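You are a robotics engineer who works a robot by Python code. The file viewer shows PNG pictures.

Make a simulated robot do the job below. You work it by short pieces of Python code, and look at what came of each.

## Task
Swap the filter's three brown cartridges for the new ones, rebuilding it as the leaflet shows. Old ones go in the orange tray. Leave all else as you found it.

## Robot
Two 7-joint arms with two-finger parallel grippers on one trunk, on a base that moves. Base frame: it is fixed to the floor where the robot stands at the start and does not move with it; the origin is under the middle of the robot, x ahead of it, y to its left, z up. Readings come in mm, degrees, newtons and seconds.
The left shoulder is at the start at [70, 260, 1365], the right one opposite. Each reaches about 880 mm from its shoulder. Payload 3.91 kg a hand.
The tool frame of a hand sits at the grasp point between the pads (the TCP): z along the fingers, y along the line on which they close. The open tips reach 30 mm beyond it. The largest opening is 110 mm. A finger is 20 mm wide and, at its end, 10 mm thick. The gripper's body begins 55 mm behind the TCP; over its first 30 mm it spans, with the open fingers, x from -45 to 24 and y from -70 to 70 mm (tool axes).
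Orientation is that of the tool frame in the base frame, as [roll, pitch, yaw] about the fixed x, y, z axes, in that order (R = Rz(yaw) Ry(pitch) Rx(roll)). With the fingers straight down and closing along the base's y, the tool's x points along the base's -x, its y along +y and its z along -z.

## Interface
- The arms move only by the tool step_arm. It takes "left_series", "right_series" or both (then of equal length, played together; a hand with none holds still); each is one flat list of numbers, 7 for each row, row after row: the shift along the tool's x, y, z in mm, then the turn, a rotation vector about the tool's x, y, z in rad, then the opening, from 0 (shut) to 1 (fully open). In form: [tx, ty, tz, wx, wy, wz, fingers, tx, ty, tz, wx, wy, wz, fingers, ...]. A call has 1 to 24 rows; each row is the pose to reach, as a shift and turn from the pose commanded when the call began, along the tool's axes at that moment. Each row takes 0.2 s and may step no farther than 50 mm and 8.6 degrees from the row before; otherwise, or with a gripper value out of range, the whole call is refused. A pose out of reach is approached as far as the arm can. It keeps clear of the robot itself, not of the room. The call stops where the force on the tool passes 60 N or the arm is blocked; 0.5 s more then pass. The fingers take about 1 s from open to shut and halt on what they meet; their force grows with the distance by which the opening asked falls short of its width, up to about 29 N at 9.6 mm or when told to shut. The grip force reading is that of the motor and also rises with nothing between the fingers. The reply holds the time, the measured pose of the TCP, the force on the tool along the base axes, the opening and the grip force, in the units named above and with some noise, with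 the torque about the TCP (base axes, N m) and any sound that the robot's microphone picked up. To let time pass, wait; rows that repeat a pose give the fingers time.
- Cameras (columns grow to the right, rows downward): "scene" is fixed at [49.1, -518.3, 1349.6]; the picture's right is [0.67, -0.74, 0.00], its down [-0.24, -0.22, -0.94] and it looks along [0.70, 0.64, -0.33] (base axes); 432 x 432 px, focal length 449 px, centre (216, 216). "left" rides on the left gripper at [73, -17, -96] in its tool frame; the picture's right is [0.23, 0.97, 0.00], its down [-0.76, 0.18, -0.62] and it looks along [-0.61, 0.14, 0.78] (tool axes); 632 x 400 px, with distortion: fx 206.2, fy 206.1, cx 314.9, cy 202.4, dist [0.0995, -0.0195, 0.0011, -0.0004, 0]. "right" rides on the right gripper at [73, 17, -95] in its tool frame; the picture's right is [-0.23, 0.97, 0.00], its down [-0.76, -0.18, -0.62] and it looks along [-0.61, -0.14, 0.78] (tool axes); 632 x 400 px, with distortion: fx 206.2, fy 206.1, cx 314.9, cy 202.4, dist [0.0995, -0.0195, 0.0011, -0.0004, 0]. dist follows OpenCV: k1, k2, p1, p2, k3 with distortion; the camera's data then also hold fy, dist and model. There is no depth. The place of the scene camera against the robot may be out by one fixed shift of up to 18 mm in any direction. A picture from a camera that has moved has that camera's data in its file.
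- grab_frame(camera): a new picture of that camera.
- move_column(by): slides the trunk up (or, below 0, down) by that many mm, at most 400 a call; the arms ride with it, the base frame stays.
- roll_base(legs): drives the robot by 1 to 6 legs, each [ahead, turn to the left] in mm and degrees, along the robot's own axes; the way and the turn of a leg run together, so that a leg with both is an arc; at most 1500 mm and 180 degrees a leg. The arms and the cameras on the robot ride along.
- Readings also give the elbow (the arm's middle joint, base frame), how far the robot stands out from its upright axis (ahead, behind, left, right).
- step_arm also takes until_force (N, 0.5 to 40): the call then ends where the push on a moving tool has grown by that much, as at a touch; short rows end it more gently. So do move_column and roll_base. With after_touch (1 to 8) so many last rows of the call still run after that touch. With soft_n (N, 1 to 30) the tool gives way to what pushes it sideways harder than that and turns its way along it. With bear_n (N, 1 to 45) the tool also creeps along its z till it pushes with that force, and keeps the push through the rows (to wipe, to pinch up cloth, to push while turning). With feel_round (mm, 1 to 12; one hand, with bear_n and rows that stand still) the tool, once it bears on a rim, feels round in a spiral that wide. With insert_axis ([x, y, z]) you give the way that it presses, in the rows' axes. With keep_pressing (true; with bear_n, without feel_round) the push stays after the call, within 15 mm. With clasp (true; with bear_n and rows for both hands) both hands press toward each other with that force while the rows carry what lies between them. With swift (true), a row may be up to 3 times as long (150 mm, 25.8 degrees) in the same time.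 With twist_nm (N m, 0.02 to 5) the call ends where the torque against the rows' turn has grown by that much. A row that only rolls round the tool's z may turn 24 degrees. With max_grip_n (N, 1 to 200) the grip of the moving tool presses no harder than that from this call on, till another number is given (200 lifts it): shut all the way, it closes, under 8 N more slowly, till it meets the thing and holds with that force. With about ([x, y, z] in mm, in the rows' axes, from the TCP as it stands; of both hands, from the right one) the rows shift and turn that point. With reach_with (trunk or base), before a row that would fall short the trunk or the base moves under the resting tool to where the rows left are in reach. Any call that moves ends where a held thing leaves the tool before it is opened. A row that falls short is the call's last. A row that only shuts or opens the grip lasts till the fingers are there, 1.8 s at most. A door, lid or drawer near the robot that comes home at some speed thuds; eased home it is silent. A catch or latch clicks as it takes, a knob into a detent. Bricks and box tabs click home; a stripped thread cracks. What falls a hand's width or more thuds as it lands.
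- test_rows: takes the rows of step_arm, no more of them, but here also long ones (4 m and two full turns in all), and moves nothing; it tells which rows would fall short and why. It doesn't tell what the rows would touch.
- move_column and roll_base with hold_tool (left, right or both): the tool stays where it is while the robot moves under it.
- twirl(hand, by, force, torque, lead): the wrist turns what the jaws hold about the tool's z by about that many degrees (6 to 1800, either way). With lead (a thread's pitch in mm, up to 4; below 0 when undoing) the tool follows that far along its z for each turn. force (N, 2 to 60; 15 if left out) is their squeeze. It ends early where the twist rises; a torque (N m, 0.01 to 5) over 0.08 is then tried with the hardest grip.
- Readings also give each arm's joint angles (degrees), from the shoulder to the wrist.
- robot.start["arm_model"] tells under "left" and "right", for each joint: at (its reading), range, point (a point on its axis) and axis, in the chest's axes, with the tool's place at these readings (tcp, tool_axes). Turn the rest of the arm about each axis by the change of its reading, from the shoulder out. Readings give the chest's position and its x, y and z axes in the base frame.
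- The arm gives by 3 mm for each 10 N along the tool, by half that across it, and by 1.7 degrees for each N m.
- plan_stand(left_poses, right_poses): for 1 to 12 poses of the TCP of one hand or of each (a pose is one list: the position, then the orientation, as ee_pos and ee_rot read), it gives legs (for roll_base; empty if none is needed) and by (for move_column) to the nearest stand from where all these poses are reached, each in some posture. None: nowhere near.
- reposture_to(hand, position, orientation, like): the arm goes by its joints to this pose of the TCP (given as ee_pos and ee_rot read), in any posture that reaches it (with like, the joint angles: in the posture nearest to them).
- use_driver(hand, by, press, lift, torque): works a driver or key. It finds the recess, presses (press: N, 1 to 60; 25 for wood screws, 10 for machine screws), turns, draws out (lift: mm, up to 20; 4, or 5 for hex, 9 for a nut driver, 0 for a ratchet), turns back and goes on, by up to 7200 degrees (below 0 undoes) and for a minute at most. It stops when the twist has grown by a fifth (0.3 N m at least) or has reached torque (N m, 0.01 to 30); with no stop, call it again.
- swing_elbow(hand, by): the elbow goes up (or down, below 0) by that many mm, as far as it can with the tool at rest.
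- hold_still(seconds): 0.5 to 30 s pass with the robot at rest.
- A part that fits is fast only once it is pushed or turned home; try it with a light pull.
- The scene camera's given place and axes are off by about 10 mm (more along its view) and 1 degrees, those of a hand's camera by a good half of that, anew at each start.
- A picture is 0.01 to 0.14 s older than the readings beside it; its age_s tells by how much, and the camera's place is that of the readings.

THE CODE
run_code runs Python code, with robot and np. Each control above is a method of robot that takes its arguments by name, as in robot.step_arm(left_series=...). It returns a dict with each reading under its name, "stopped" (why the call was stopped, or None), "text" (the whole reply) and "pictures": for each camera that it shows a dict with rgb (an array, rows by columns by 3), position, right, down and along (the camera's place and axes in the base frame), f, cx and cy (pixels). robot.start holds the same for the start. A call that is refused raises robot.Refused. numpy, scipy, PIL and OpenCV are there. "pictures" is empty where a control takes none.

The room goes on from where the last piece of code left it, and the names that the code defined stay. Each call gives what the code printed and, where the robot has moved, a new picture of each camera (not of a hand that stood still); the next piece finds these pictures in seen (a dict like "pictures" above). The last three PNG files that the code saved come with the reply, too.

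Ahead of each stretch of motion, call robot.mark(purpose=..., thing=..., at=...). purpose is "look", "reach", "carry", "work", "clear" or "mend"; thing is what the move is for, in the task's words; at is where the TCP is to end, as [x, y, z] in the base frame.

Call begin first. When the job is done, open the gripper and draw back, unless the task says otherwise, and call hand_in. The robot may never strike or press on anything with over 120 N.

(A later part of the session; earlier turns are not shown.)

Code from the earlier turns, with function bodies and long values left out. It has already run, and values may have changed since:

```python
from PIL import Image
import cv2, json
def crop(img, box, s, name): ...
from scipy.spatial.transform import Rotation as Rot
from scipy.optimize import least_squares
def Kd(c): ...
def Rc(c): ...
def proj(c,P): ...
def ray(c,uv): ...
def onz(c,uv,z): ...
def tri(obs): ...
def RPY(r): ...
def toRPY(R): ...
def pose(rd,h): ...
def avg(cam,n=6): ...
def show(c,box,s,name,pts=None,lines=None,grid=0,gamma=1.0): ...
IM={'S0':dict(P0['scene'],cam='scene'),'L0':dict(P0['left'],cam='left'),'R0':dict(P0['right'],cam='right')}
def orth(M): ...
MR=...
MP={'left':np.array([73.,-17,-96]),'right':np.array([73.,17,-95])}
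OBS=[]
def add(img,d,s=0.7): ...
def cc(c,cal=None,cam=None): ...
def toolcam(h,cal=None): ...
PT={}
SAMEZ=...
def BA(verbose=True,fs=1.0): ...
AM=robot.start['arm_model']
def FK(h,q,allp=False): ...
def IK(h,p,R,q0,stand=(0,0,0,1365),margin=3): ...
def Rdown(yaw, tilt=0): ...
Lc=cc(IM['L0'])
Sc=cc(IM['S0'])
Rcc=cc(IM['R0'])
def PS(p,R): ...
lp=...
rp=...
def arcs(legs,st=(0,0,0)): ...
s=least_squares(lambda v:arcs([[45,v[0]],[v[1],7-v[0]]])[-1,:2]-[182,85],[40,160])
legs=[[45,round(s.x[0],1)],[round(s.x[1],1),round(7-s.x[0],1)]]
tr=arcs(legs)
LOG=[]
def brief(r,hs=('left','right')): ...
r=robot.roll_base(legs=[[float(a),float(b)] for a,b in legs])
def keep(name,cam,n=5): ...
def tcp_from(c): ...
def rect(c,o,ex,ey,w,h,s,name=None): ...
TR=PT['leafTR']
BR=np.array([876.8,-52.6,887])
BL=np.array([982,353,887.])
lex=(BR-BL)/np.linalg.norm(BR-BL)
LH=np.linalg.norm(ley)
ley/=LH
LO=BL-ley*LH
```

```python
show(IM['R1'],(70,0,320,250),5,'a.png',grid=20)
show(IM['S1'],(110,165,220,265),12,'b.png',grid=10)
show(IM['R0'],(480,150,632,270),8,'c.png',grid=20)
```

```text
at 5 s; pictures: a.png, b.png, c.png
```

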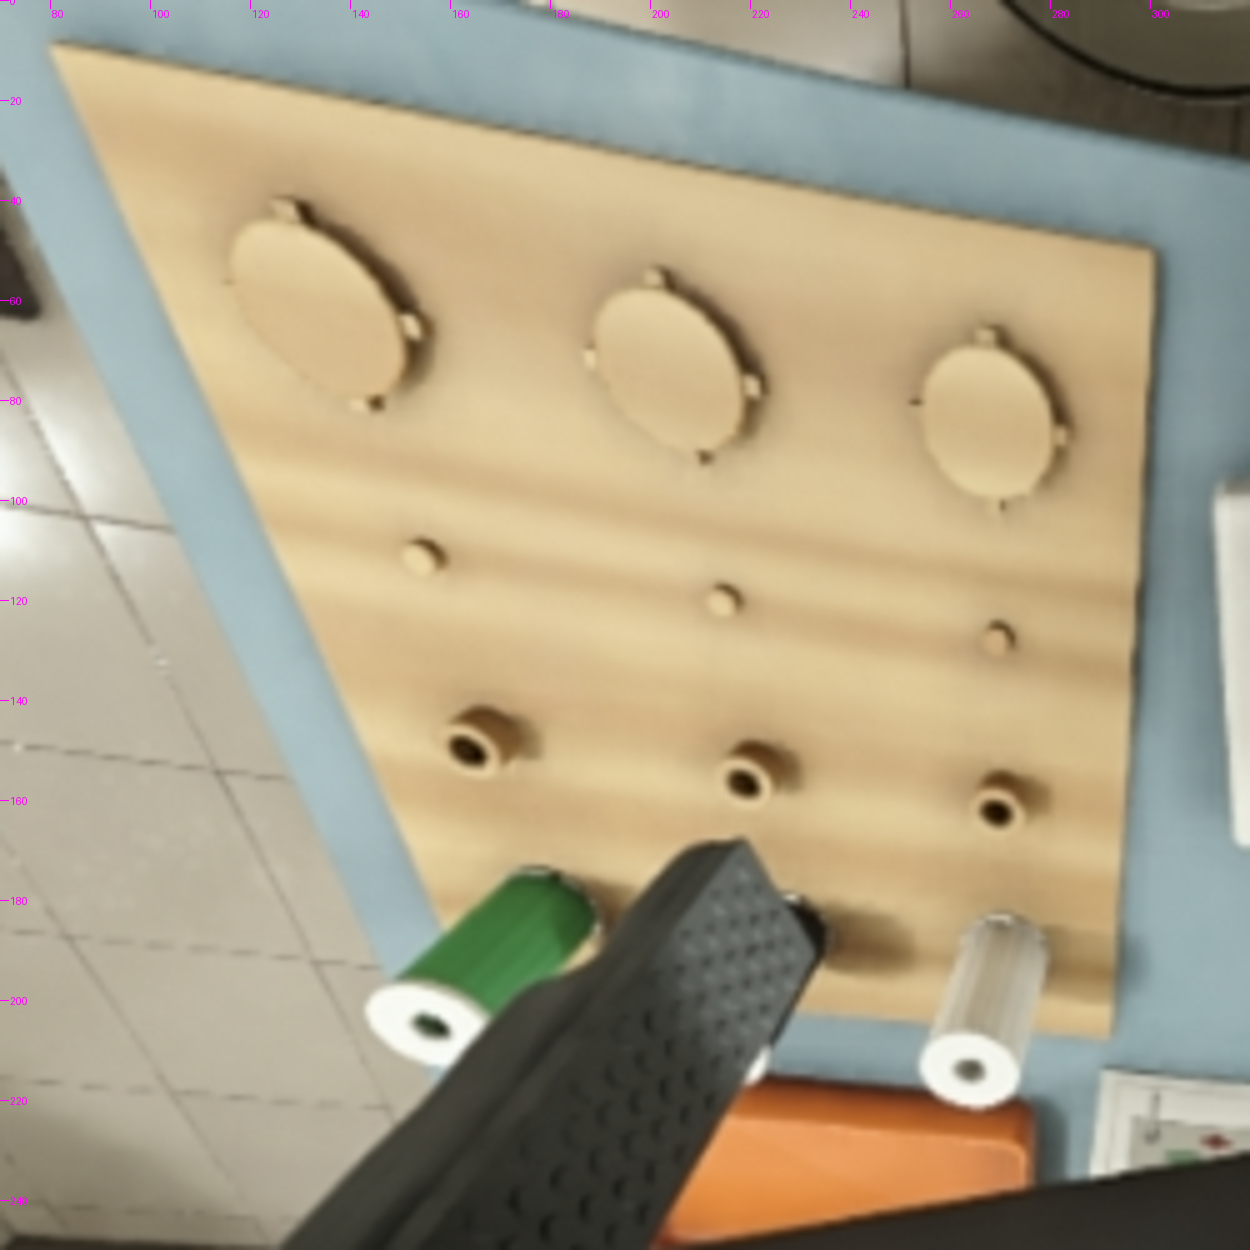

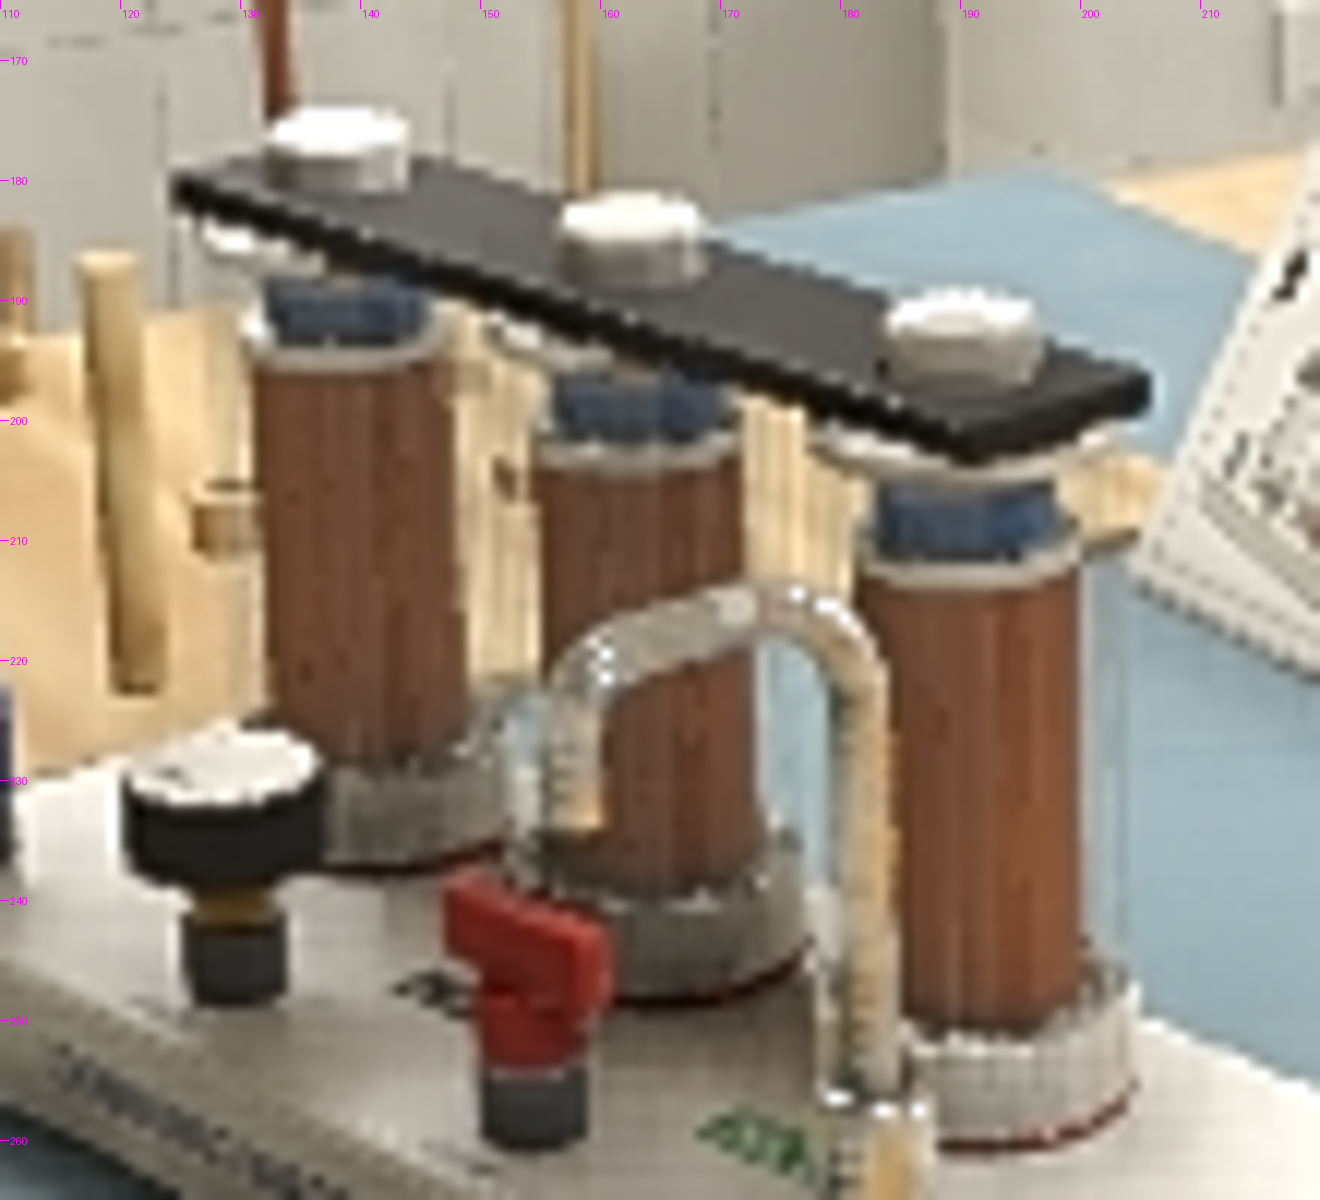

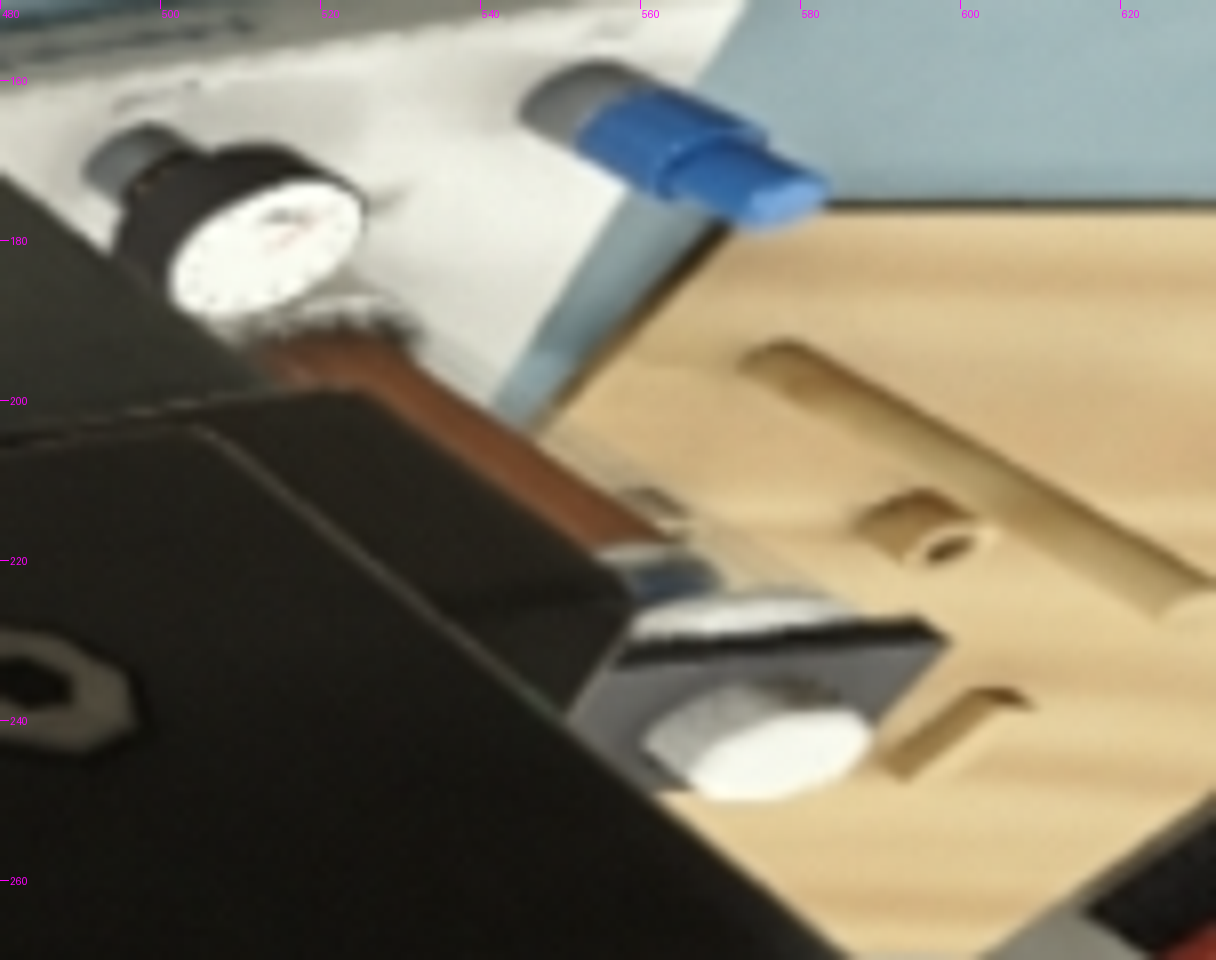

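```python
def addc(img,o,s,d,sig=0.5): add(img,{k:(o[0]+v[0]/s,o[1]+v[1]/s) for k,v in d.items()},sig)
addc('L1',(50,0),3.5,{'k1':(478,197),'brFL':(580,160),'brBL':(571,303),'lb1':(908,306),'lb2':(1283,575),'tablecL':(1423,478),'pin':(919,488),'sA':(870,509),'sB':(969,569),'sC':(1105,571),'sD':(1135,667)})
addc('R1',(300,60),4.5,{'inlet':(997,207),'gauge':(679,228),'k1':(935,545),'k3':(308,578),'pin':(1223,541),'sA':(1093,566),'sC':(1357,493),'sB':(1406,598),'lb1':(995,311),'brFR':(230,512),'brBR':(222,619),'brFL':(1051,462),'brBL':(974,583)})
addc('R1',(70,0),5,{'ped1':(989,421),'ped2':(669,370),'ped3':(317,311),'sock1':(996,812),'sock2':(743,783),'sock3':(467,749),'peg1':(996,640),'peg2':(722,602),'peg3':(421,558),'white':(969,1070),'green':(431,1025),'boardc1':(1156,252),'boardc2':(50,45)})
addc('L0',(150,110),4.4,{'pin':(935,443),'sA':(852,413),'sB':(954,457),'lb1':(890,243),'brFL':(697,326),'brBL':(673,408),'k1':(622,366),'k3':(98,246),'gauge':(569,77),'inlet':(777,145)})
addc('R0',(480,150),8,{'inlet':(786,202),'gauge':(267,250),'k1':(780,760),'sB':(948,548),'brFL':(950,640)})
addc('R0',(150,110),4.4,{'sock1':(856,474),'sock2':(685,474),'sock3':(514,474),'ped1':(880,258),'ped2':(680,258),'ped3':(478,256),'boardc1':(1002,149),'boardc2':(351,144)})
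addc('S0',(110,165),12,{'k1':(340,130),'k2':(633,215),'k3':(962,313),'brFL':(170,178),'brFR':(968,428),'brBR':(1150,372),'pin':(108,262),'gauge':(222,768)})
addc('S0',(150,220),4.5,{'white':(657,86),'black':(837,166),'green':(1055,263),'sock1':(511,284),'sock2':(681,384),'sock3':(888,508),'peg1':(387,358),'peg2':(552,467),'peg3':(754,604),'ped1':(242,406),'ped2':(401,529),'ped3':(598,683),'boardc1':(62,413),'boardc2':(590,886)})
add('S0',{'lb2':(73.3,201.3),'sC':(103.3,202.4)},0.8)
OBS[:]=[o for o in OBS if o[1] not in('basec','basec2')]
SAMEZ[:]=[['ped1','ped2','ped3'],['sock1','sock2','sock3'],['boardc1','boardc2','lb1','lb2'],['white','black','green'],['k1','k2','k3'],['brFL','brBL','brFR','brBR'],['peg1','peg2','peg3'],['sA','sB','sC','sD']]
BA()
```

```text
scene [-5.13, 11.27, -5.82, 0.9, -0.96, -0.61] sd [2.42, 4.03, 2.81, 0.26, 0.14, 0.28]
left [-7.07, 1.57, -6.3, 0.4, -0.04, -0.3] sd [1.02, 0.8, 1.28, 0.21, 0.16, 0.14]
right [6.38, 6.52, 10.47, -0.59, -0.17, -0.03] sd [0.46, 0.74, 0.81, 0.26, 0.1, 0.1]
black [ 761.  -185.9  981.3] sd [2.1 1.5 1.9] L0[ 0.2 -1.3] S0[ 0.2 -0.5]
boardc1 [521.7  33.4 885.8] sd [1.5 1.  1.4] R1[ 0.2 -0. ] R0[-0.1 -0. ] S0[ 0.1 -0. ]
boardc2 [ 447.8 -275.4  885.8] sd [1.7 1.5 1.3] R1[0.4 0. ] R0[-0.8 -0.3] S0[0. 0.]
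brBL [ 717.5  325.1 1057.1] sd [0.9 0.7 1.2] L1[-0.2  0.3] R1[ 0.1 -0.4] L0[ 0. -0.]
brBR [ 703.5   88.9 1057.1] sd [1.5 0.9 1.3] R1[ 0.2 -0.2] S0[0.5 0.2]
brFL [ 674.9  327.2 1057. ] sd [0.9 0.7 1.2] L1[-0.5  0.1] R1[ 0.9 -0.4] L0[0.4 0.3] R0[-0.7 -0. ] S0[ 0.2 -0.3]
brFR [ 660.8   91.9 1057.1] sd [1.3 0.8 1.3] R1[ 0.2 -0.2] S0[0.4 0.1]
gauge [623.6 258.5 963.8] sd [1.2 1.  1.7] R1[0.3 0. ] L0[ 0.1 -0.1] R0[-0.6  0.2] S0[-0.3 -0.2]
green [ 734.2 -288.3  981.4] sd [1.8 1.6 1.8] R1[-0.1  0. ] S0[-0.  -0.1]
inlet [629.4 351.5 971.4] sd [1.3 1.3 1.9] S0[-0.3  0.3] R1[ 0.5 -0.3] L0[ 0.1 -0. ] R0[-0.7  0.7]
k1 [ 694.7  300.5 1066. ] sd [0.9 0.8 1.3] L1[-0.7  0.3] R1[ 1.1 -0.1] L0[0.1 0.5] R0[-0.6 -0.4] S0[-0.5  0.3]
k3 [ 683.5  116.  1066.1] sd [1.1 0.8 1.3] R1[ 0.4 -0.1] L0[-0.3  0.2] S0[0.2 0.7]
lb1 [706.7 444.6 885.7] sd [1.5 1.2 1.4] L1[-0.5 -0.4] R1[0.5 0.4] L0[0.1 0.2]
lb2 [781.7 754.2 885.8] sd [1.8 2.3 1.4] L1[-0.1  0.1] S0[-0.6 -0.1]
leafTR [1017.9  -90.6 1146.8] sd [3.6 2.2 3.1] S0[ 0.4 -2.1] L0[ 0.2 -1. ]
ped1 [559.9 -32.5 898.2] sd [1.5 1.1 1.4] L0[ 2.  -0.3] R1[-0.4  0.2] R0[-0.3 -0.1] S0[-0.2 -0.2]
ped2 [ 536.  -133.8  898.2] sd [1.6 1.2 1.4] R1[0.1 0.2] R0[-0.4 -0.2] S0[-0.2 -0.1]
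ped3 [ 512.1 -235.3  898.2] sd [1.7 1.4 1.4] R1[ 0.2 -0. ] R0[-0.7 -0.1] S0[-0.  -0.2]
peg1 [633.  -50.  894.9] sd [1.7 1.2 1.5] R1[-0.1 -0.1] S0[ 0.1 -0.3]
peg2 [ 609.1 -150.8  895. ] sd [1.7 1.3 1.5] R1[-0.   0.1] S0[-0.1  0.2]
peg3 [ 585.  -251.9  895. ] sd [1.8 1.5 1.5] R1[-0.1  0.3] S0[-0.2  0.2]
pin [763.9 472.7 990. ] sd [1.3 1.1 1.7] L1[ 0.1 -0. ] R1[0.3 0.3] L0[-0.6 -0.2] S0[0.  0.6]
sA [820.6 458.1 905.4] sd [1.9 1.4 2.3] L1[0.3 0.2] R1[-33.5  -3. ] L0[0.7 0.8]
sB [839.9 534.8 905.3] sd [2.  1.6 2.3] L1[0.  0.1] R1[-67.3  -6.6] L0[0.5 0.2] R0[0.5 0.8]
sC [810.1 621.4 905.2] sd [1.8 2.3 2.3] L1[-1.1 -0.5] R1[0.8 0.4] S0[ 0.3 -0.7]
sock1 [701.1 -65.3 907. ] sd [1.7 1.1 1.7] L0[-0.7 -0.2] R1[ 0.3 -0.1] R0[-0.1  0.5] S0[-0.1  0. ]
sock2 [ 677.1 -166.9  907.1] sd [1.7 1.3 1.7] L0[ 0.1 -1.5] R1[0.4 0.1] R0[-0.1  0.4] S0[0.  0.2]
sock3 [ 652.1 -268.4  907.1] sd [1.8 1.5 1.7] R1[0.2 0. ] R0[-0.6  0.1] S0[-0.1  0. ]
tablecL [697.1 800.8 875.4] sd [2.  4.  4.5] S0[-0.3  0.1] L0[1.1 0.1] L1[-0.3 -0. ]
white [783.8 -85.8 981.4] sd [1.8 1.2 1.8] L0[ 0.4 -1.3] R1[ 0.3 -0.1] S0[0.4 0.1]
left [[4.9, 0.1], [0.7, -1.5], [-0.4, -0.5]]
right [[-1.2, 0.1], [0.4, 2.1], [-0.4, -1.0], [-0.3, 2.1]]
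at 5 s; pictures: none, as the robot has not moved
```

```python
OBS[:]=[o for o in OBS if not(o[0]=='R1' and o[1] in('sA','sB'))]
addc('R1',(300,60),4.5,{'sB':(1093,566),'sD':(1406,598)})
BA()
def circ(c,r,z=None,n=48):
    t=np.linspace(0,2*np.pi,n+1); return np.c_[c[0]+r*np.cos(t),c[1]+r*np.sin(t),np.full(n+1,c[2] if z is None else z)]
Sc=cc(IM['S0'])
def zat(c,xy,v,dr=0):
    # height on the vertical line through xy (moved dr towards the camera) seen at row v
    d=np.array(c['position'][:2])-xy[:2]; q=xy[:2]+dr*d/np.linalg.norm(d)
    zs=np.arange(850,1300,.1); vv=proj(c,np.c_[np.full(len(zs),q[0]),np.full(len(zs),q[1]),zs])[:,1]
    return round(zs[np.argmin(abs(vv-v))],1)
k3=PT['k3']; sc=((k3-Sc['position'])@Sc['along'])/449.3
print('mm/px',sc,'knob',(1040-885)/12*sc,'cap',(1057-875)/12*sc,'cart',(1082-858)/12*sc,'lid',(1120-815)/12*sc)
for n,v,dr in (('bridge bottom',462,27),('lid bottom',487,28),('cap bottom',560,17),('disc bottom',588,21),('collar top',1045,30),('collar bottom',1138,30),('ring bottom',1150,30)):
    print(n,zat(Sc,k3,165+v/12,dr))
g=PT['green']; sc=((g-Sc['position'])@Sc['along'])/449.3; print('green top dia',(1116-994)/4.5*sc,'hole',(1075-1036)/4.5*sc,'bottom',zat(Sc,g,220+499/4.5,21))
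```

```text
scene [-5.8, 9.57, -7.12, 1.03, -1.01, -0.64] sd [2.4, 3.97, 2.85, 0.25, 0.14, 0.27]
left [-6.44, 1.86, -5.42, 0.26, 0.1, -0.28] sd [0.98, 0.78, 1.24, 0.2, 0.16, 0.14]
right [6.66, 6.65, 10.37, -0.66, -0.07, -0.02] sd [0.46, 0.72, 0.82, 0.25, 0.1, 0.09]
black [ 760.5 -186.8  981.1] sd [2.1 1.5 1.9] L0[ 0.3 -1.3] S0[ 0.2 -0.5]
boardc1 [521.1  33.  885.7] sd [1.5 1.  1.4] R1[ 0.1 -0.1] R0[-0.1 -0.1] S0[ 0.1 -0.1]
boardc2 [ 446.9 -276.1  885.8] sd [1.7 1.5 1.4] R1[0.5 0.1] R0[-0.9 -0.4] S0[0.  0.1]
brBL [ 717.4  324.9 1056.4] sd [0.9 0.7 1.2] L1[-0.2  0.2] R1[ 0.  -0.4] L0[0.1 0.1]
brBR [ 703.6   88.7 1056.5] sd [1.5 0.9 1.3] R1[ 0.3 -0.2] S0[0.5 0.2]
brFL [ 674.8  327.  1056.3] sd [0.9 0.7 1.2] L1[-0.5  0.1] R1[ 0.7 -0.5] L0[0.4 0.4] R0[-0.5  0. ] S0[ 0.2 -0.3]
brFR [ 660.9   91.8 1056.5] sd [1.2 0.8 1.3] R1[ 0.2 -0.2] S0[0.5 0.1]
gauge [623.4 258.2 963.3] sd [1.2 1.  1.7] R1[ 0.2 -0. ] L0[ 0.2 -0.1] R0[-0.5  0.2] S0[-0.2 -0.2]
green [ 733.9 -289.2  981.1] sd [1.7 1.6 1.8] R1[-0.  0.] S0[-0. -0.]
inlet [629.2 351.1 970.9] sd [1.2 1.3 1.9] S0[-0.3  0.2] R1[ 0.4 -0.3] L0[0.2 0. ] R0[-0.6  0.7]
k1 [ 694.7  300.2 1065.3] sd [0.9 0.7 1.3] L1[-0.7  0.3] R1[ 0.9 -0.2] L0[0.  0.5] R0[-0.5 -0.4] S0[-0.5  0.3]
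k3 [ 683.5  115.7 1065.4] sd [1.1 0.7 1.3] R1[ 0.3 -0.2] L0[-0.2  0.3] S0[0.2 0.8]
lb1 [706.3 443.7 885.6] sd [1.5 1.3 1.4] L1[-0.7 -0.5] R1[0.5 0.4] L0[0.2 0.3]
lb2 [781.2 752.4 885.7] sd [1.8 2.2 1.4] L1[-0.1  0. ] S0[-0.6 -0.4]
leafTR [1018.1  -91.4 1146.1] sd [3.6 2.2 3.1] S0[ 0.4 -2.1] L0[ 0.2 -1. ]
ped1 [559.3 -33.  898.1] sd [1.5 1.1 1.4] L0[ 2.1 -0.2] R1[-0.5  0.1] R0[-0.3 -0.1] S0[-0.2 -0.3]
ped2 [ 535.4 -134.3  898.1] sd [1.6 1.2 1.4] R1[0.1 0.2] R0[-0.5 -0.2] S0[-0.2 -0.1]
ped3 [ 511.4 -236.   898.1] sd [1.6 1.4 1.4] R1[ 0.3 -0. ] R0[-0.8 -0.1] S0[-0.  -0.1]
peg1 [632.5 -50.5 894.7] sd [1.6 1.2 1.6] R1[-0.1 -0.1] S0[ 0.  -0.4]
peg2 [ 608.6 -151.4  894.8] sd [1.7 1.3 1.5] R1[-0.   0.1] S0[-0.1  0.1]
peg3 [ 584.4 -252.7  894.8] sd [1.7 1.5 1.5] R1[-0.   0.2] S0[-0.2  0.3]
pin [763.8 472.2 989.1] sd [1.3 1.1 1.7] L1[ 0.1 -0.1] R1[0.2 0.3] L0[-0.4 -0. ] S0[0.  0.5]
sA [822.1 456.6 899.6] sd [1.9 1.3 2. ] L1[-0.1 -0.2] L0[0.2 0.3]
sB [841.7 535.2 899.7] sd [1.8 1.4 2. ] L1[0.1 0.1] L0[ 0.4 -0.2] R0[-1.3  0. ] R1[0.4 0. ]
sC [812.3 625.3 899.6] sd [1.7 1.7 2. ] L1[-0.1 -0. ] R1[0.1 0. ] S0[0.2 0.1]
sD [879.4 686.2 899.6] sd [1.9 2.  2. ] L1[-0.4  0.2] R1[ 0.2 -0.2]
sock1 [700.5 -66.  906.8] sd [1.7 1.1 1.7] L0[-0.5 -0.2] R1[ 0.2 -0.1] R0[-0.2  0.5] S0[-0.1 -0. ]
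sock2 [ 676.5 -167.7  906.9] sd [1.7 1.3 1.7] L0[ 0.4 -1.4] R1[0.3 0. ] R0[-0.2  0.4] S0[0.  0.1]
sock3 [ 651.5 -269.2  906.8] sd [1.8 1.5 1.7] R1[0.2 0. ] R0[-0.6  0.2] S0[-0.1  0.1]
tablecL [697.2 800.1 873.7] sd [1.9 4.  4.6] S0[-0.2  0.1] L0[1.4 0.2] L1[-0.3 -0. ]
white [783.4 -86.4 981.2] sd [1.7 1.2 1.8] L0[ 0.4 -1.2] R1[ 0.2 -0.1] S0[ 0.3 -0. ]
left [[4.1, -0.1], [0.9, -1.5], [-0.2, -0.3]]
right [[-1.1, 0.2], [0.5, 2.2], [-0.6, -0.9], [-0.4, 2.2]]
mm/px 2.1035643494722684 knob 27.1710395140168 cap 31.904059300329404 cart 39.26653452348235 lid 53.46559388242016
bridge bottom 1048.7
lid bottom 1044.5
cap bottom 1027.3
disc bottom 1023.6
collar top 940.3
collar bottom 922.0
ring bottom 919.6
green top dia 45.82137567279893 hole 14.647816813435723 bottom 890.3
at 5 s; pictures: none, as the robot has not moved
```

```python
print(IM['L1']['sd'],IM['R1']['sd'],IM['L1']['position'],seen['left']['position'],IM['R1']['position'],seen['right']['position'])
CMD={}; OPEN={'left':1.0,'right':1.0}; LAST=[LOG[-1]]
def sync(h,r=None):
    r=r or LAST[0]; CMD[h]=pose(r,h)
sync('left');sync('right')
from scipy.spatial.transform import Slerp
def path(h,wps,vmax=42,wmax=7.5,ease=True,rad=30,n=None):
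    """wps: list of (p,R or None,opening mm or None); gives rows of poses along a rounded path"""
    P=[CMD[h][0]];Rs=[CMD[h][1]];O=[OPEN[h]]
    for w in wps:
        P.append(np.array(w[0],float)); Rs.append(w[1] if len(w)>1 and w[1] is not None else Rs[-1]); O.append(w[2]/110 if len(w)>2 and w[2] is not None else O[-1])
    P=np.array(P); RR=Rot.from_matrix(Rs); m=len(P)-1
    sl=Slerp(np.arange(m+1),RR); u=np.linspace(0,m,200*m+1)
    X=np.c_[[np.interp(u,np.arange(m+1),P[:,k]) for k in range(3)]].T
    Ls=np.linalg.norm(np.diff(P,axis=0),axis=1)
    for i in range(1,m):
        a=min(rad/max(Ls[i-1],1e-6),.5); b=min(rad/max(Ls[i],1e-6),.5)
        A=P[i]+a*(P[i-1]-P[i]); B=P[i]+b*(P[i+1]-P[i]); k=(u>=i-a)&(u<=i+b)
        t=np.where(u[k]<i,(u[k]-(i-a))/a*.5,.5+(u[k]-i)/b*.5)[:,None]
        X[k]=(1-t)**2*A+2*t*(1-t)*P[i]+t*t*B
    Q=sl(u); dp=np.linalg.norm(np.diff(X,axis=0),axis=1); da=np.degrees((Q[:-1].inv()*Q[1:]).magnitude())
    c=np.r_[0,np.cumsum(np.maximum(np.maximum(dp/vmax,da/wmax),1e-6))]
    def prof(N):
        w=np.ones(N)
        if ease and N>=3: w[0]=.55; w[-1]=.35
        if ease and N>=5: w[-2]=.75
        return w
    N=1
    while prof(N).sum()<c[-1]-1e-6: N+=1
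    N=max(N,n or 1); w=prof(N); uu=np.interp(np.cumsum(w)/w.sum()*c[-1],c,u)
    return [(np.array([np.interp(x,u,X[:,k]) for k in range(3)]),sl(min(x,m)).as_matrix(),float(np.interp(x,np.arange(m+1),O))) for x in uu]
def series(h,rows):
    p0,R0=CMD[h]; out=[]
    for p,R,o in rows: out+=list(R0.T@(p-p0))+list(Rot.from_matrix(R0.T@R).as_rotvec())+[min(1,max(0,o))]
    return [float(x) for x in out]
def run(rows,quiet=False,**kw):
    """rows: {hand: rows}"""
    n=max(len(v) for v in rows.values()); rows={h:v+[v[-1]]*(n-len(v)) for h,v in rows.items()}
    for i in range(0,n,24):
        r=robot.step_arm(**{h+'_series':series(h,v[i:i+24]) for h,v in rows.items()},**kw); LAST[0]=r
        for h,v in rows.items():
            e=v[i:i+24][-1]; CMD[h]=(e[0],e[1]); OPEN[h]=e[2]
            if r['stopped'] or 'bear_n' in kw: sync(h)
        if r['stopped']: break
    if not quiet: brief(r,list(rows))
    else: LOG.append({k:v for k,v in r.items() if k!='pictures'})
    return r
def test(rows): print(robot.test_rows(**{h+'_series':series(h,v[:24]) for h,v in rows.items()})['text'])
def stand(r=None):
    r=r or LAST[0]; c=r['chest position']; a=r['chest axes'][0]; return (c[0],c[1],np.degrees(np.arctan2(a[1],a[0])),c[2])
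st=stand(); print(st)
FY=-3.45
for cz in (1365,1265,1215):
  s2=st[:3]+(cz,); print('chest',cz)
  q=np.array(LAST[0]['left_joint angles'])
  for p,y in (((689,208,1160),FY-90),((689,208,1080),FY-90),((672,540,911),-103.6),((683,116,1170),FY-90),((820,300,985),FY-90),((812,125,985),FY-90),((812,125,1170),FY-90)):
    q,e=IK('left',p,Rdown(y),q,s2); print(' L',p,round(e,1),q)
  for yw in (0,-45,FY-90):
   q=np.array(LAST[0]['right_joint angles'])
   for p in ((683,116,1010),(695,300,1010),(695,300,1130),(783,-86,960),(734,-289,960),(895,-150,960),(608,-151,925)):
    q,e=IK('right',p,Rdown(yw),q,s2); print(' R',yw,p,round(e,1),q)
```

```text
[0. 0. 0.] [0. 0. 0.] [ 622.2  433.5 1352.6] [ 622.2  433.5 1352.6] [ 492.1   51.9 1323.3] [ 492.1   51.9 1323.3]
(182.8, 82.4, np.float64(6.407897027628678), 1365.1)
chest 1365
 L (689, 208, 1160) 0.0 [ 113.6    6.8 -115.9   96.7  -64.6   20.7   79.3]
 L (689, 208, 1080) 0.0 [ 105.2    5.4 -119.8   94.8  -60.7   12.8   78.8]
 L (672, 540, 911) 0.0 [  91.2   36.3 -140.5   80.9  -40.7    7.9   27.8]
 L (683, 116, 1170) 0.0 [ 113.4   -5.3 -112.    88.1  -66.4   24.    84. ]
 L (820, 300, 985) 0.0 [  92.6   -1.1 -140.6   51.2  -47.9   31.3   53.5]
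 L (812, 125, 985) 11.3 [  89.2  -20.  -140.6   39.3  -50.4   35.5   63.5]
 L (812, 125, 1170) 0.9 [ 112.1  -20.  -141.9   49.9  -50.1   52.2   69.7]
 R 0 (683, 116, 1010) 0.0 [ 100.8   -4.6 -129.1   89.8  -50.1   10.9 -169. ]
 R 0 (695, 300, 1010) 56.1 [  96.   -20.  -123.3   66.9  -52.    16.1 -169. ]
 R 0 (695, 300, 1130) 44.1 [ 108.9  -20.  -117.5   68.4  -57.9   26.8 -169. ]
 R 0 (783, -86, 960) 90.4 [ 102.    10.  -144.    95.7  -41.9    1.8 -169. ]
 R 0 (734, -289, 960) 153.3 [ 102.1   30.5 -144.   115.9  -56.1  -18.9 -169. ]
 R 0 (895, -150, 960) 167.7 [ 100.4   12.8 -144.    83.5  -42.7    4.  -169. ]
 R 0 (608, -151, 925) 47.2 [  95.2   22.1 -144.   122.1  -46.5  -22.5 -169. ]
 R -45 (683, 116, 1010) 0.0 [  90.3    0.9 -110.1   86.2  -70.     1.6 -133.1]
 R -45 (695, 300, 1010) 42.7 [  80.3  -20.   -93.    49.1  -78.9   -7.4 -150.3]
 R -45 (695, 300, 1130) 38.2 [  98.1  -20.   -98.6   57.   -79.7   11.9 -140.5]
 R -45 (783, -86, 960) 0.0 [  85.3   23.5 -112.5   76.6  -65.3    1.3 -164.4]
 R -45 (734, -289, 960) 8.7 [ 100.6   43.  -144.    92.8  -43.4    5.1 -169. ]
 R -45 (895, -150, 960) 9.9 [  89.2   12.5 -144.    45.9  -43.7   33.  -169. ]
 R -45 (608, -151, 925) 0.0 [  88.6   36.1 -131.8  116.7  -51.   -18.7 -144.3]
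 R -93.45 (683, 116, 1010) 0.0 [  87.1    1.8 -104.7   85.   -75.1   -1.6  -86.8]
 R -93.45 (695, 300, 1010) 42.7 [  80.3  -20.   -93.    49.1  -78.9   -7.4 -101.9]
 R -93.45 (695, 300, 1130) 38.3 [ 98.1 -20.  -98.6  57.  -79.7  11.9 -92.1]
 R -93.45 (783, -86, 960) 0.0 [  85.3   23.5 -112.5   76.6  -65.3    1.3 -115.9]
 R -93.45 (734, -289, 960) 0.0 [  87.6   50.7 -116.9   89.1  -61.2   -1.1 -131.7]
 R -93.45 (895, -150, 960) 0.0 [  85.6   10.1 -140.2   35.2  -51.    36.1 -129.8]
 R -93.45 (608, -151, 925) 0.0 [  91.1   34.1 -136.6  116.9  -47.   -18.1  -94.9]
chest 1265
 L (689, 208, 1160) 0.0 [ 124.3    6.9 -113.3   94.   -68.8   32.7   76.3]
 L (689, 208, 1080) 0.0 [ 116.1    6.8 -115.8   96.7  -64.7   23.2   79.3]
 L (672, 540, 911) 0.0 [ 104.1   40.7 -138.2   90.9  -50.9   10.1   29.2]
 L (683, 116, 1170) 0.0 [ 123.5   -5.  -108.3   84.2  -72.1   35.3   79.6]
 L (820, 300, 985) 0.0 [ 102.3    2.2 -132.4   57.7  -59.    32.    50. ]
 L (812, 125, 985) 1.9 [ 101.2  -20.  -139.2   45.1  -53.8   43.1   65.1]
 L (812, 125, 1170) 7.1 [ 122.6  -20.  -144.    50.3  -48.6   63.    70.3]
 R 0 (683, 116, 1010) 0.0 [ 109.    -0.3 -118.1   94.6  -60.5   16.8 -169. ]
 R 0 (695, 300, 1010) 45.3 [ 106.6  -20.  -118.1   68.3  -57.3   24.8 -169. ]
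 R 0 (695, 300, 1130) 42.7 [ 120.8  -20.  -116.9   67.5  -58.2   39.  -169. ]
 R 0 (783, -86, 960) 78.3 [ 114.5   11.9 -144.   102.1  -41.8    9.9 -169. ]
 R 0 (734, -289, 960) 144.2 [ 116.3   33.8 -144.   123.9  -58.5  -10.6 -169. ]
 R 0 (895, -150, 960) 158.6 [ 111.6   14.6 -144.    89.9  -44.    10.2 -169. ]
 R 0 (608, -151, 925) 29.0 [ 110.8   26.2 -144.   131.6  -46.8  -13.  -169. ]
 R -45 (683, 116, 1010) 0.0 [ 100.7    2.5 -104.7   92.   -75.5   10.3 -129.2]
 R -45 (695, 300, 1010) 38.4 [  95.1  -20.   -97.7   56.1  -79.9    8.7 -141.7]
 R -45 (695, 300, 1130) 40.7 [ 114.   -20.  -105.1   60.5  -74.9   30.1 -135.6]
 R -45 (783, -86, 960) 0.0 [ 101.7   23.7 -122.    86.9  -63.3   12.1 -155.5]
 R -45 (734, -289, 960) 2.8 [ 115.    46.1 -144.    99.8  -52.6   11.  -169. ]
 R -45 (895, -150, 960) 6.0 [ 101.4   14.6 -144.    55.1  -49.3   36.  -169. ]
 R -45 (608, -151, 925) 0.0 [ 106.5   35.8 -135.9  128.1  -53.   -10.  -135.1]
 R -93.45 (683, 116, 1010) 0.0 [  98.1    2.9 -100.4   91.   -79.9    7.9  -82.1]
 R -93.45 (695, 300, 1010) 38.5 [ 95.1 -20.  -97.7  56.1 -79.9   8.7 -93.2]
 R -93.45 (695, 300, 1130) 40.7 [ 114.   -20.  -105.2   60.5  -74.9   30.1  -87.1]
 R -93.45 (783, -86, 960) 0.0 [ 101.7   23.7 -122.    86.9  -63.3   12.1 -107.1]
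 R -93.45 (734, -289, 960) 0.0 [ 108.    50.8 -129.7   98.1  -63.3    7.7 -125. ]
 R -93.45 (895, -150, 960) 0.0 [  98.7   14.2 -138.6   49.   -56.9   35.6 -128.2]
 R -93.45 (608, -151, 925) 0.0 [ 102.8   38.5 -129.2  128.   -58.9  -10.2  -87. ]
chest 1215
 L (689, 208, 1160) 0.0 [ 130.1    5.8 -114.2   90.5  -70.3   39.7   73.1]
 L (689, 208, 1080) 0.0 [ 122.     6.7 -115.2   95.7  -65.9   29.5   78.3]
 L (672, 540, 911) 0.0 [ 112.1   40.6 -141.1   94.4  -52.7   13.9   30.9]
 L (683, 116, 1170) 0.0 [ 130.    -6.2 -110.4   80.4  -72.3   43.2   76.4]
 L (820, 300, 985) 0.0 [ 108.7    1.8 -135.2   60.5  -58.    37.3   52.1]
 L (812, 125, 985) 0.6 [ 107.5  -20.  -140.3   47.9  -52.6   48.2   67.3]
 L (812, 125, 1170) 14.6 [ 126.8  -20.  -144.    48.6  -51.2   67.7   67.5]
 R 0 (683, 116, 1010) 0.0 [ 114.3    0.6 -115.4   95.4  -62.8   21.9 -169. ]
 R 0 (695, 300, 1010) 42.9 [ 112.4  -20.  -116.9   68.3  -58.4   30.2 -169. ]
 R 0 (695, 300, 1130) 44.9 [ 126.8  -20.  -118.    66.3  -56.8   45.8 -169. ]
 R 0 (783, -86, 960) 75.4 [ 120.8   12.6 -144.   104.   -41.6   14.8 -169. ]
 R 0 (734, -289, 960) 142.9 [ 123.6   34.9 -144.   126.5  -59.3   -5.2 -169. ]
 R 0 (895, -150, 960) 156.9 [ 117.1   15.3 -144.    92.   -44.4   13.9 -169. ]
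 R 0 (608, -151, 925) 20.3 [  96.3   42.  -104.8  135.7  -81.    -5.4 -169. ]
 R -45 (683, 116, 1010) 0.0 [ 106.     2.9 -102.2   92.7  -77.9   15.4 -128.9]
 R -45 (695, 300, 1010) 38.3 [ 102.7  -20.  -100.1   58.3  -79.    17.  -139. ]
 R -45 (695, 300, 1130) 44.3 [ 123.   -20.  -111.2   62.4  -68.    41.  -131.7]
 R -45 (783, -86, 960) 0.0 [ 111.7   21.6 -130.6   90.5  -57.6   19.8 -151.2]
 R -45 (734, -289, 960) 2.0 [ 121.9   46.5 -144.   101.7  -57.1   15.1 -169. ]
 R -45 (895, -150, 960) 8.1 [ 107.1   15.1 -144.    58.4  -52.    38.  -169. ]
 R -45 (608, -151, 925) 0.0 [ 114.3   36.8 -134.5  132.   -55.6   -3.7 -132.2]
 R -93.45 (683, 116, 1010) 0.0 [104.2   3.1 -99.3  92.1 -81.   13.8 -81.3]
 R -93.45 (695, 300, 1010) 38.4 [ 102.7  -20.  -100.1   58.3  -79.    17.   -90.5]
 R -93.45 (695, 300, 1130) 44.3 [ 123.   -20.  -111.2   62.4  -68.    41.   -83.2]
 R -93.45 (783, -86, 960) 0.0 [ 111.7   21.6 -130.6   90.5  -57.6   19.8 -102.7]
 R -93.45 (734, -289, 960) 0.0 [ 120.9   47.4 -141.8  101.1  -58.9   14.8 -121.7]
 R -93.45 (895, -150, 960) 0.0 [ 105.7   13.9 -144.    53.9  -54.4   40.5 -124.3]
 R -93.45 (608, -151, 925) 0.0 [ 111.5   38.8 -129.5  132.   -60.    -3.7  -83.8]
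at 5 s; pictures: none, as the robot has not moved
```

```python
q=np.array(LAST[0]['right_joint angles'])
for tl in (-12,-16,-20):
    for p in ((695,300,1012),(695,300,1130)):
        q,e=IK('right',p,Rdown(FY-90,tl),q,st); print(tl,p,round(e,1),q)
RL=Rdown(FY-90)
rl=path('left',[((689.2,208.1,1135),RL,70)])
rr=path('right',[((660,-110,1200),RL,80)],n=len(rl))
print(len(rl),len(rr)); test({'left':rl,'right':rr})
```

```text
-12 (695, 300, 1012) 3.1 [  80.5  -20.   -94.9   47.1  -70.6   -2.6 -103.9]
-12 (695, 300, 1130) 0.0 [ 92.3 -19.7 -87.5  51.  -80.9   2.5 -99. ]
-16 (695, 300, 1012) 0.0 [  79.4  -16.9  -93.4   51.8  -67.8   -4.3 -103.2]
-16 (695, 300, 1130) 0.0 [ 90.8 -15.9 -85.7  57.7 -78.    0.3 -96.6]
-20 (695, 300, 1012) 0.0 [  78.2  -13.4  -92.    57.3  -64.6   -6.2 -102.6]
-20 (695, 300, 1130) 0.0 [ 89.3 -12.5 -84.5  63.4 -74.8  -1.6 -95. ]
15 15
every row is in reach
at 5 s; pictures: scene
```

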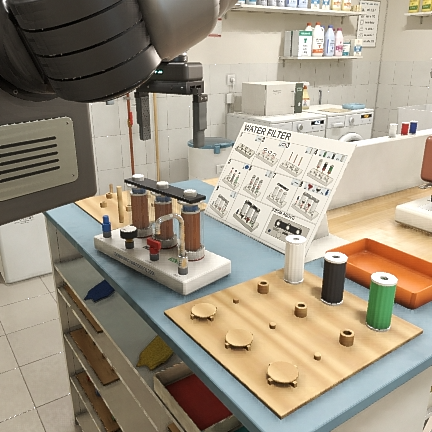

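```python
robot.mark(purpose='reach',thing='bridge of the filter',at=[689,208,1135])
r=run({'left':rl,'right':rr})
keep('L2','left');keep('R2','right');keep('S2','scene')
for n in ('L2','R2'):
    p,R=tcp_from(IM[n]); print(n,p,toRPY(R).round(2).tolist())
def lab(img,box,s,name,names=None,**kw):
    c=cc(IM[img]); P=np.array([PT[n] for n in (names or PT)]); k=((P-c['position'])@c['along'])/np.linalg.norm(P-c['position'],axis=1)>0.45
    show(c,box,s,name,pts=P[k],grid=20,**kw)
lab('L2',(0,0,632,300),2.4,'a.png'); lab('R2',(0,0,632,300),2.4,'b.png')
rect(cc(IM['L2']),LO-10*lex-10*ley,lex,ley,440,320,3,'c.png')
```

```text
t 8.3 stopped: None
  left [688.5, 208.0, 1136.7] [-179.9, -0.1, 86.9] F [-0.9, -0.4, -0.8] M [0.03, 0.0, 0.01] w 70.3 g 0.1 q [114.1, 4.6, -122.3, 96.7, -57.6, 20.6, 81.5]
  right [660.1, -108.9, 1200.3] [179.9, -0.2, 86.3] F [0.2, 0.4, 0.0] M [0.0, 0.05, -0.01] w 80.0 g 0.1 q [121.7, 35.2, -115.4, 121.8, -71.1, 18.5, -86.0]
  > left joints allow a turn about the tool's z of: [260.0, -100.0]
  > right joints allow a turn about the tool's z of: [250.0, -80.0]
L2 [ 688.5  208.7 1134.7] [-179.95, -0.13, 86.71]
R2 [ 660.3 -108.2 1202. ] [-179.91, -0.17, 86.41]
at 8 s; pictures: scene, right, left, a.png, b.png, c.png
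```

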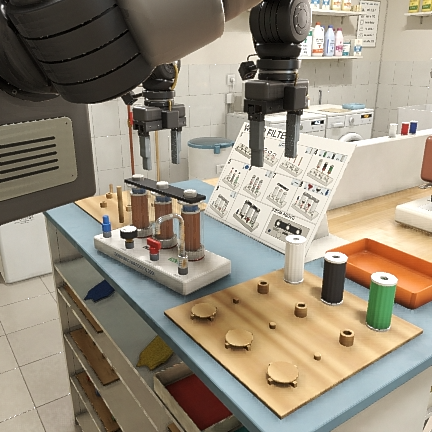

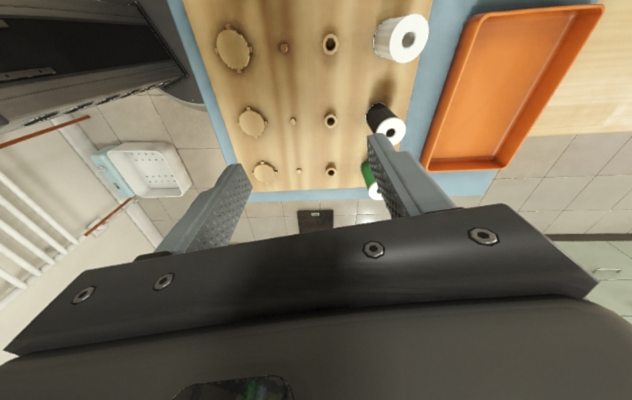

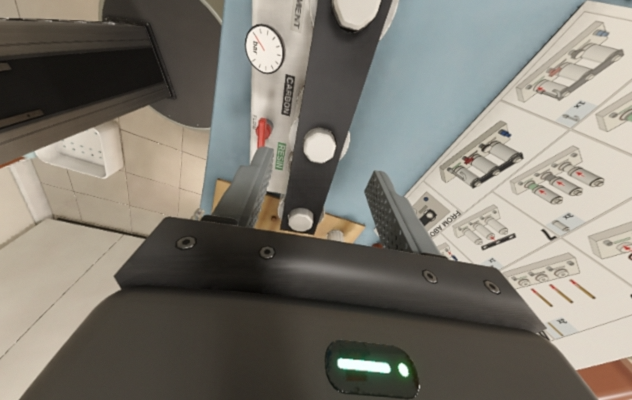

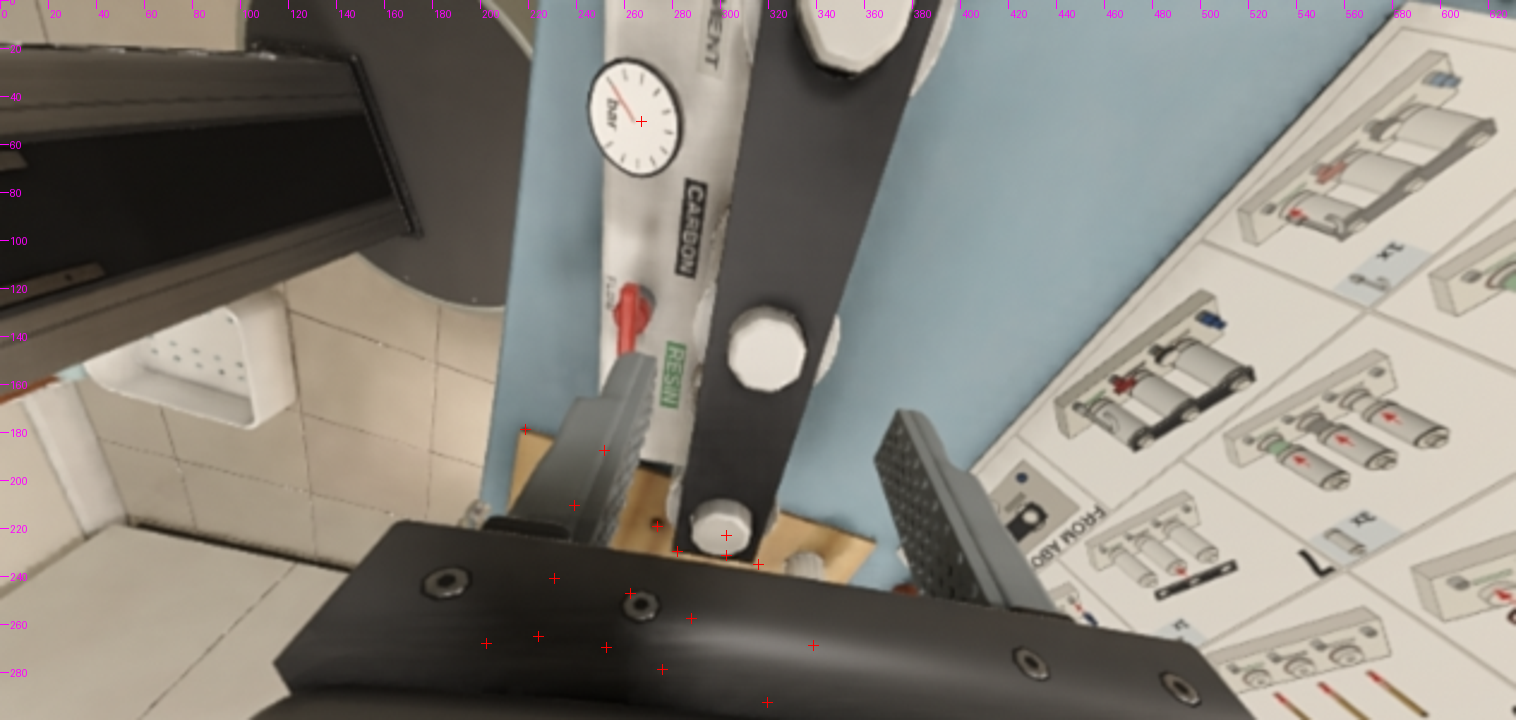

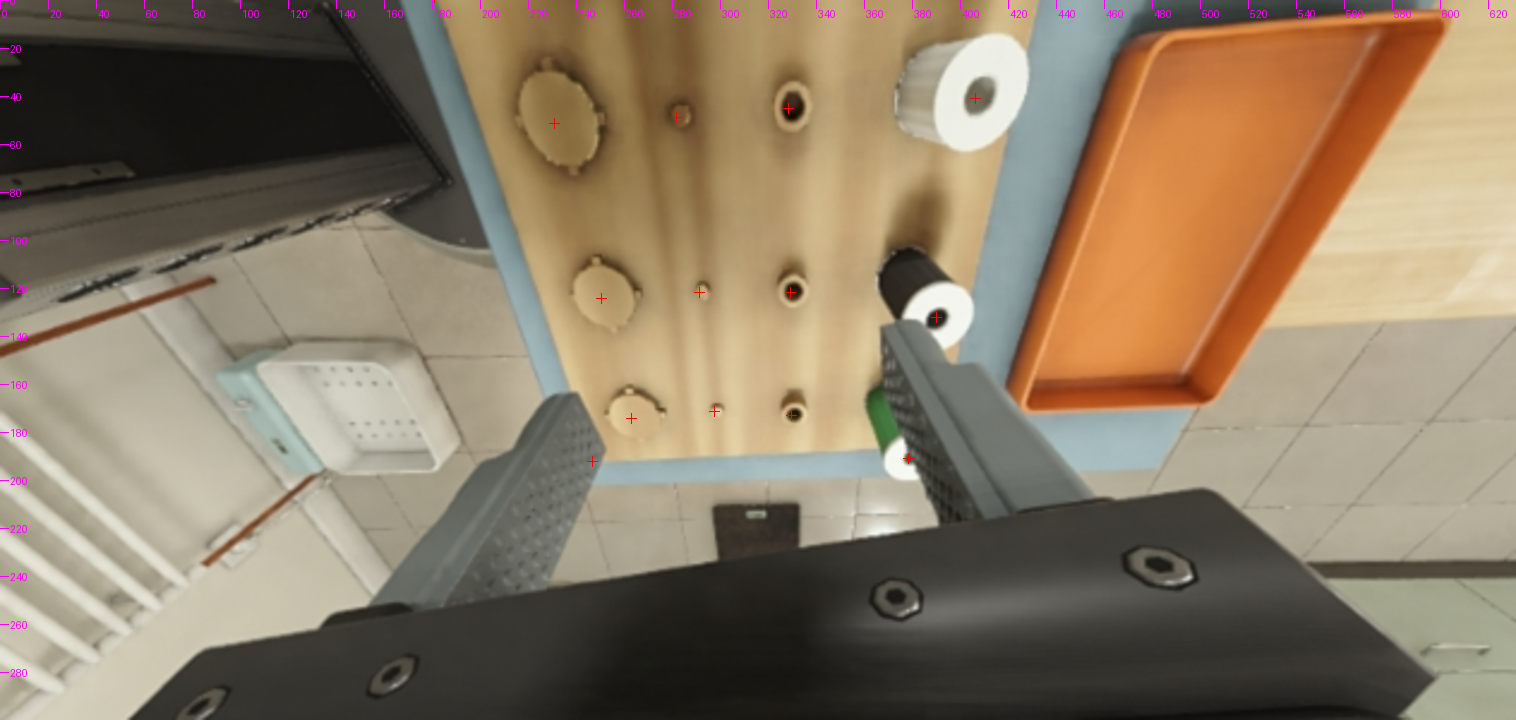

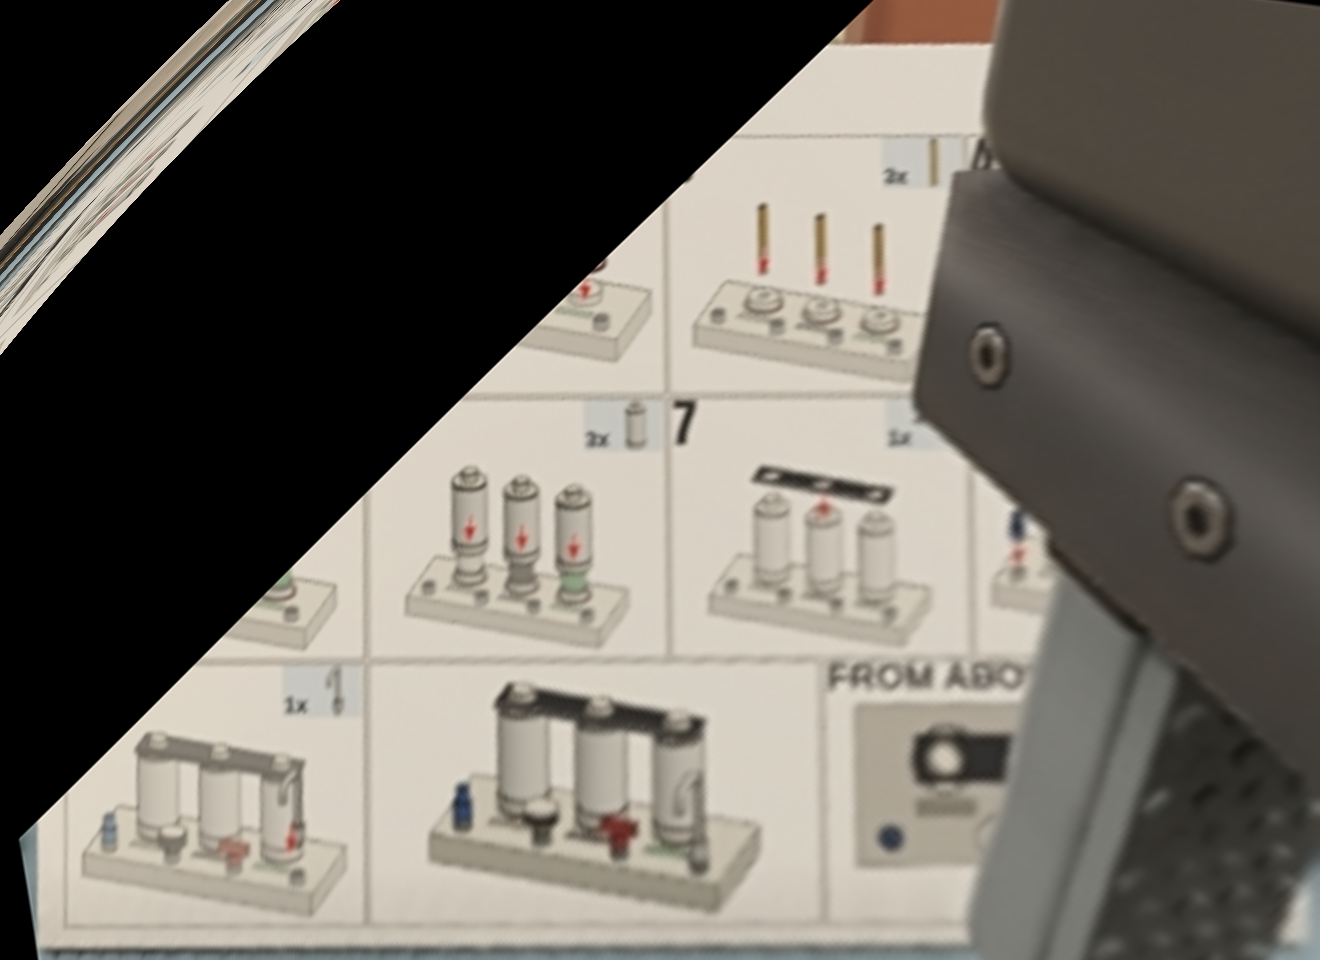

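```python
show(IM['L2'],(235,110,395,250),8,'a.png',grid=10)
show(IM['L2'],(235,0,405,130),8,'b.png',grid=10)
show(IM['R2'],(200,5,440,210),6,'c.png',grid=10)
```

```text
at 8 s; pictures: a.png, b.png, c.png
```

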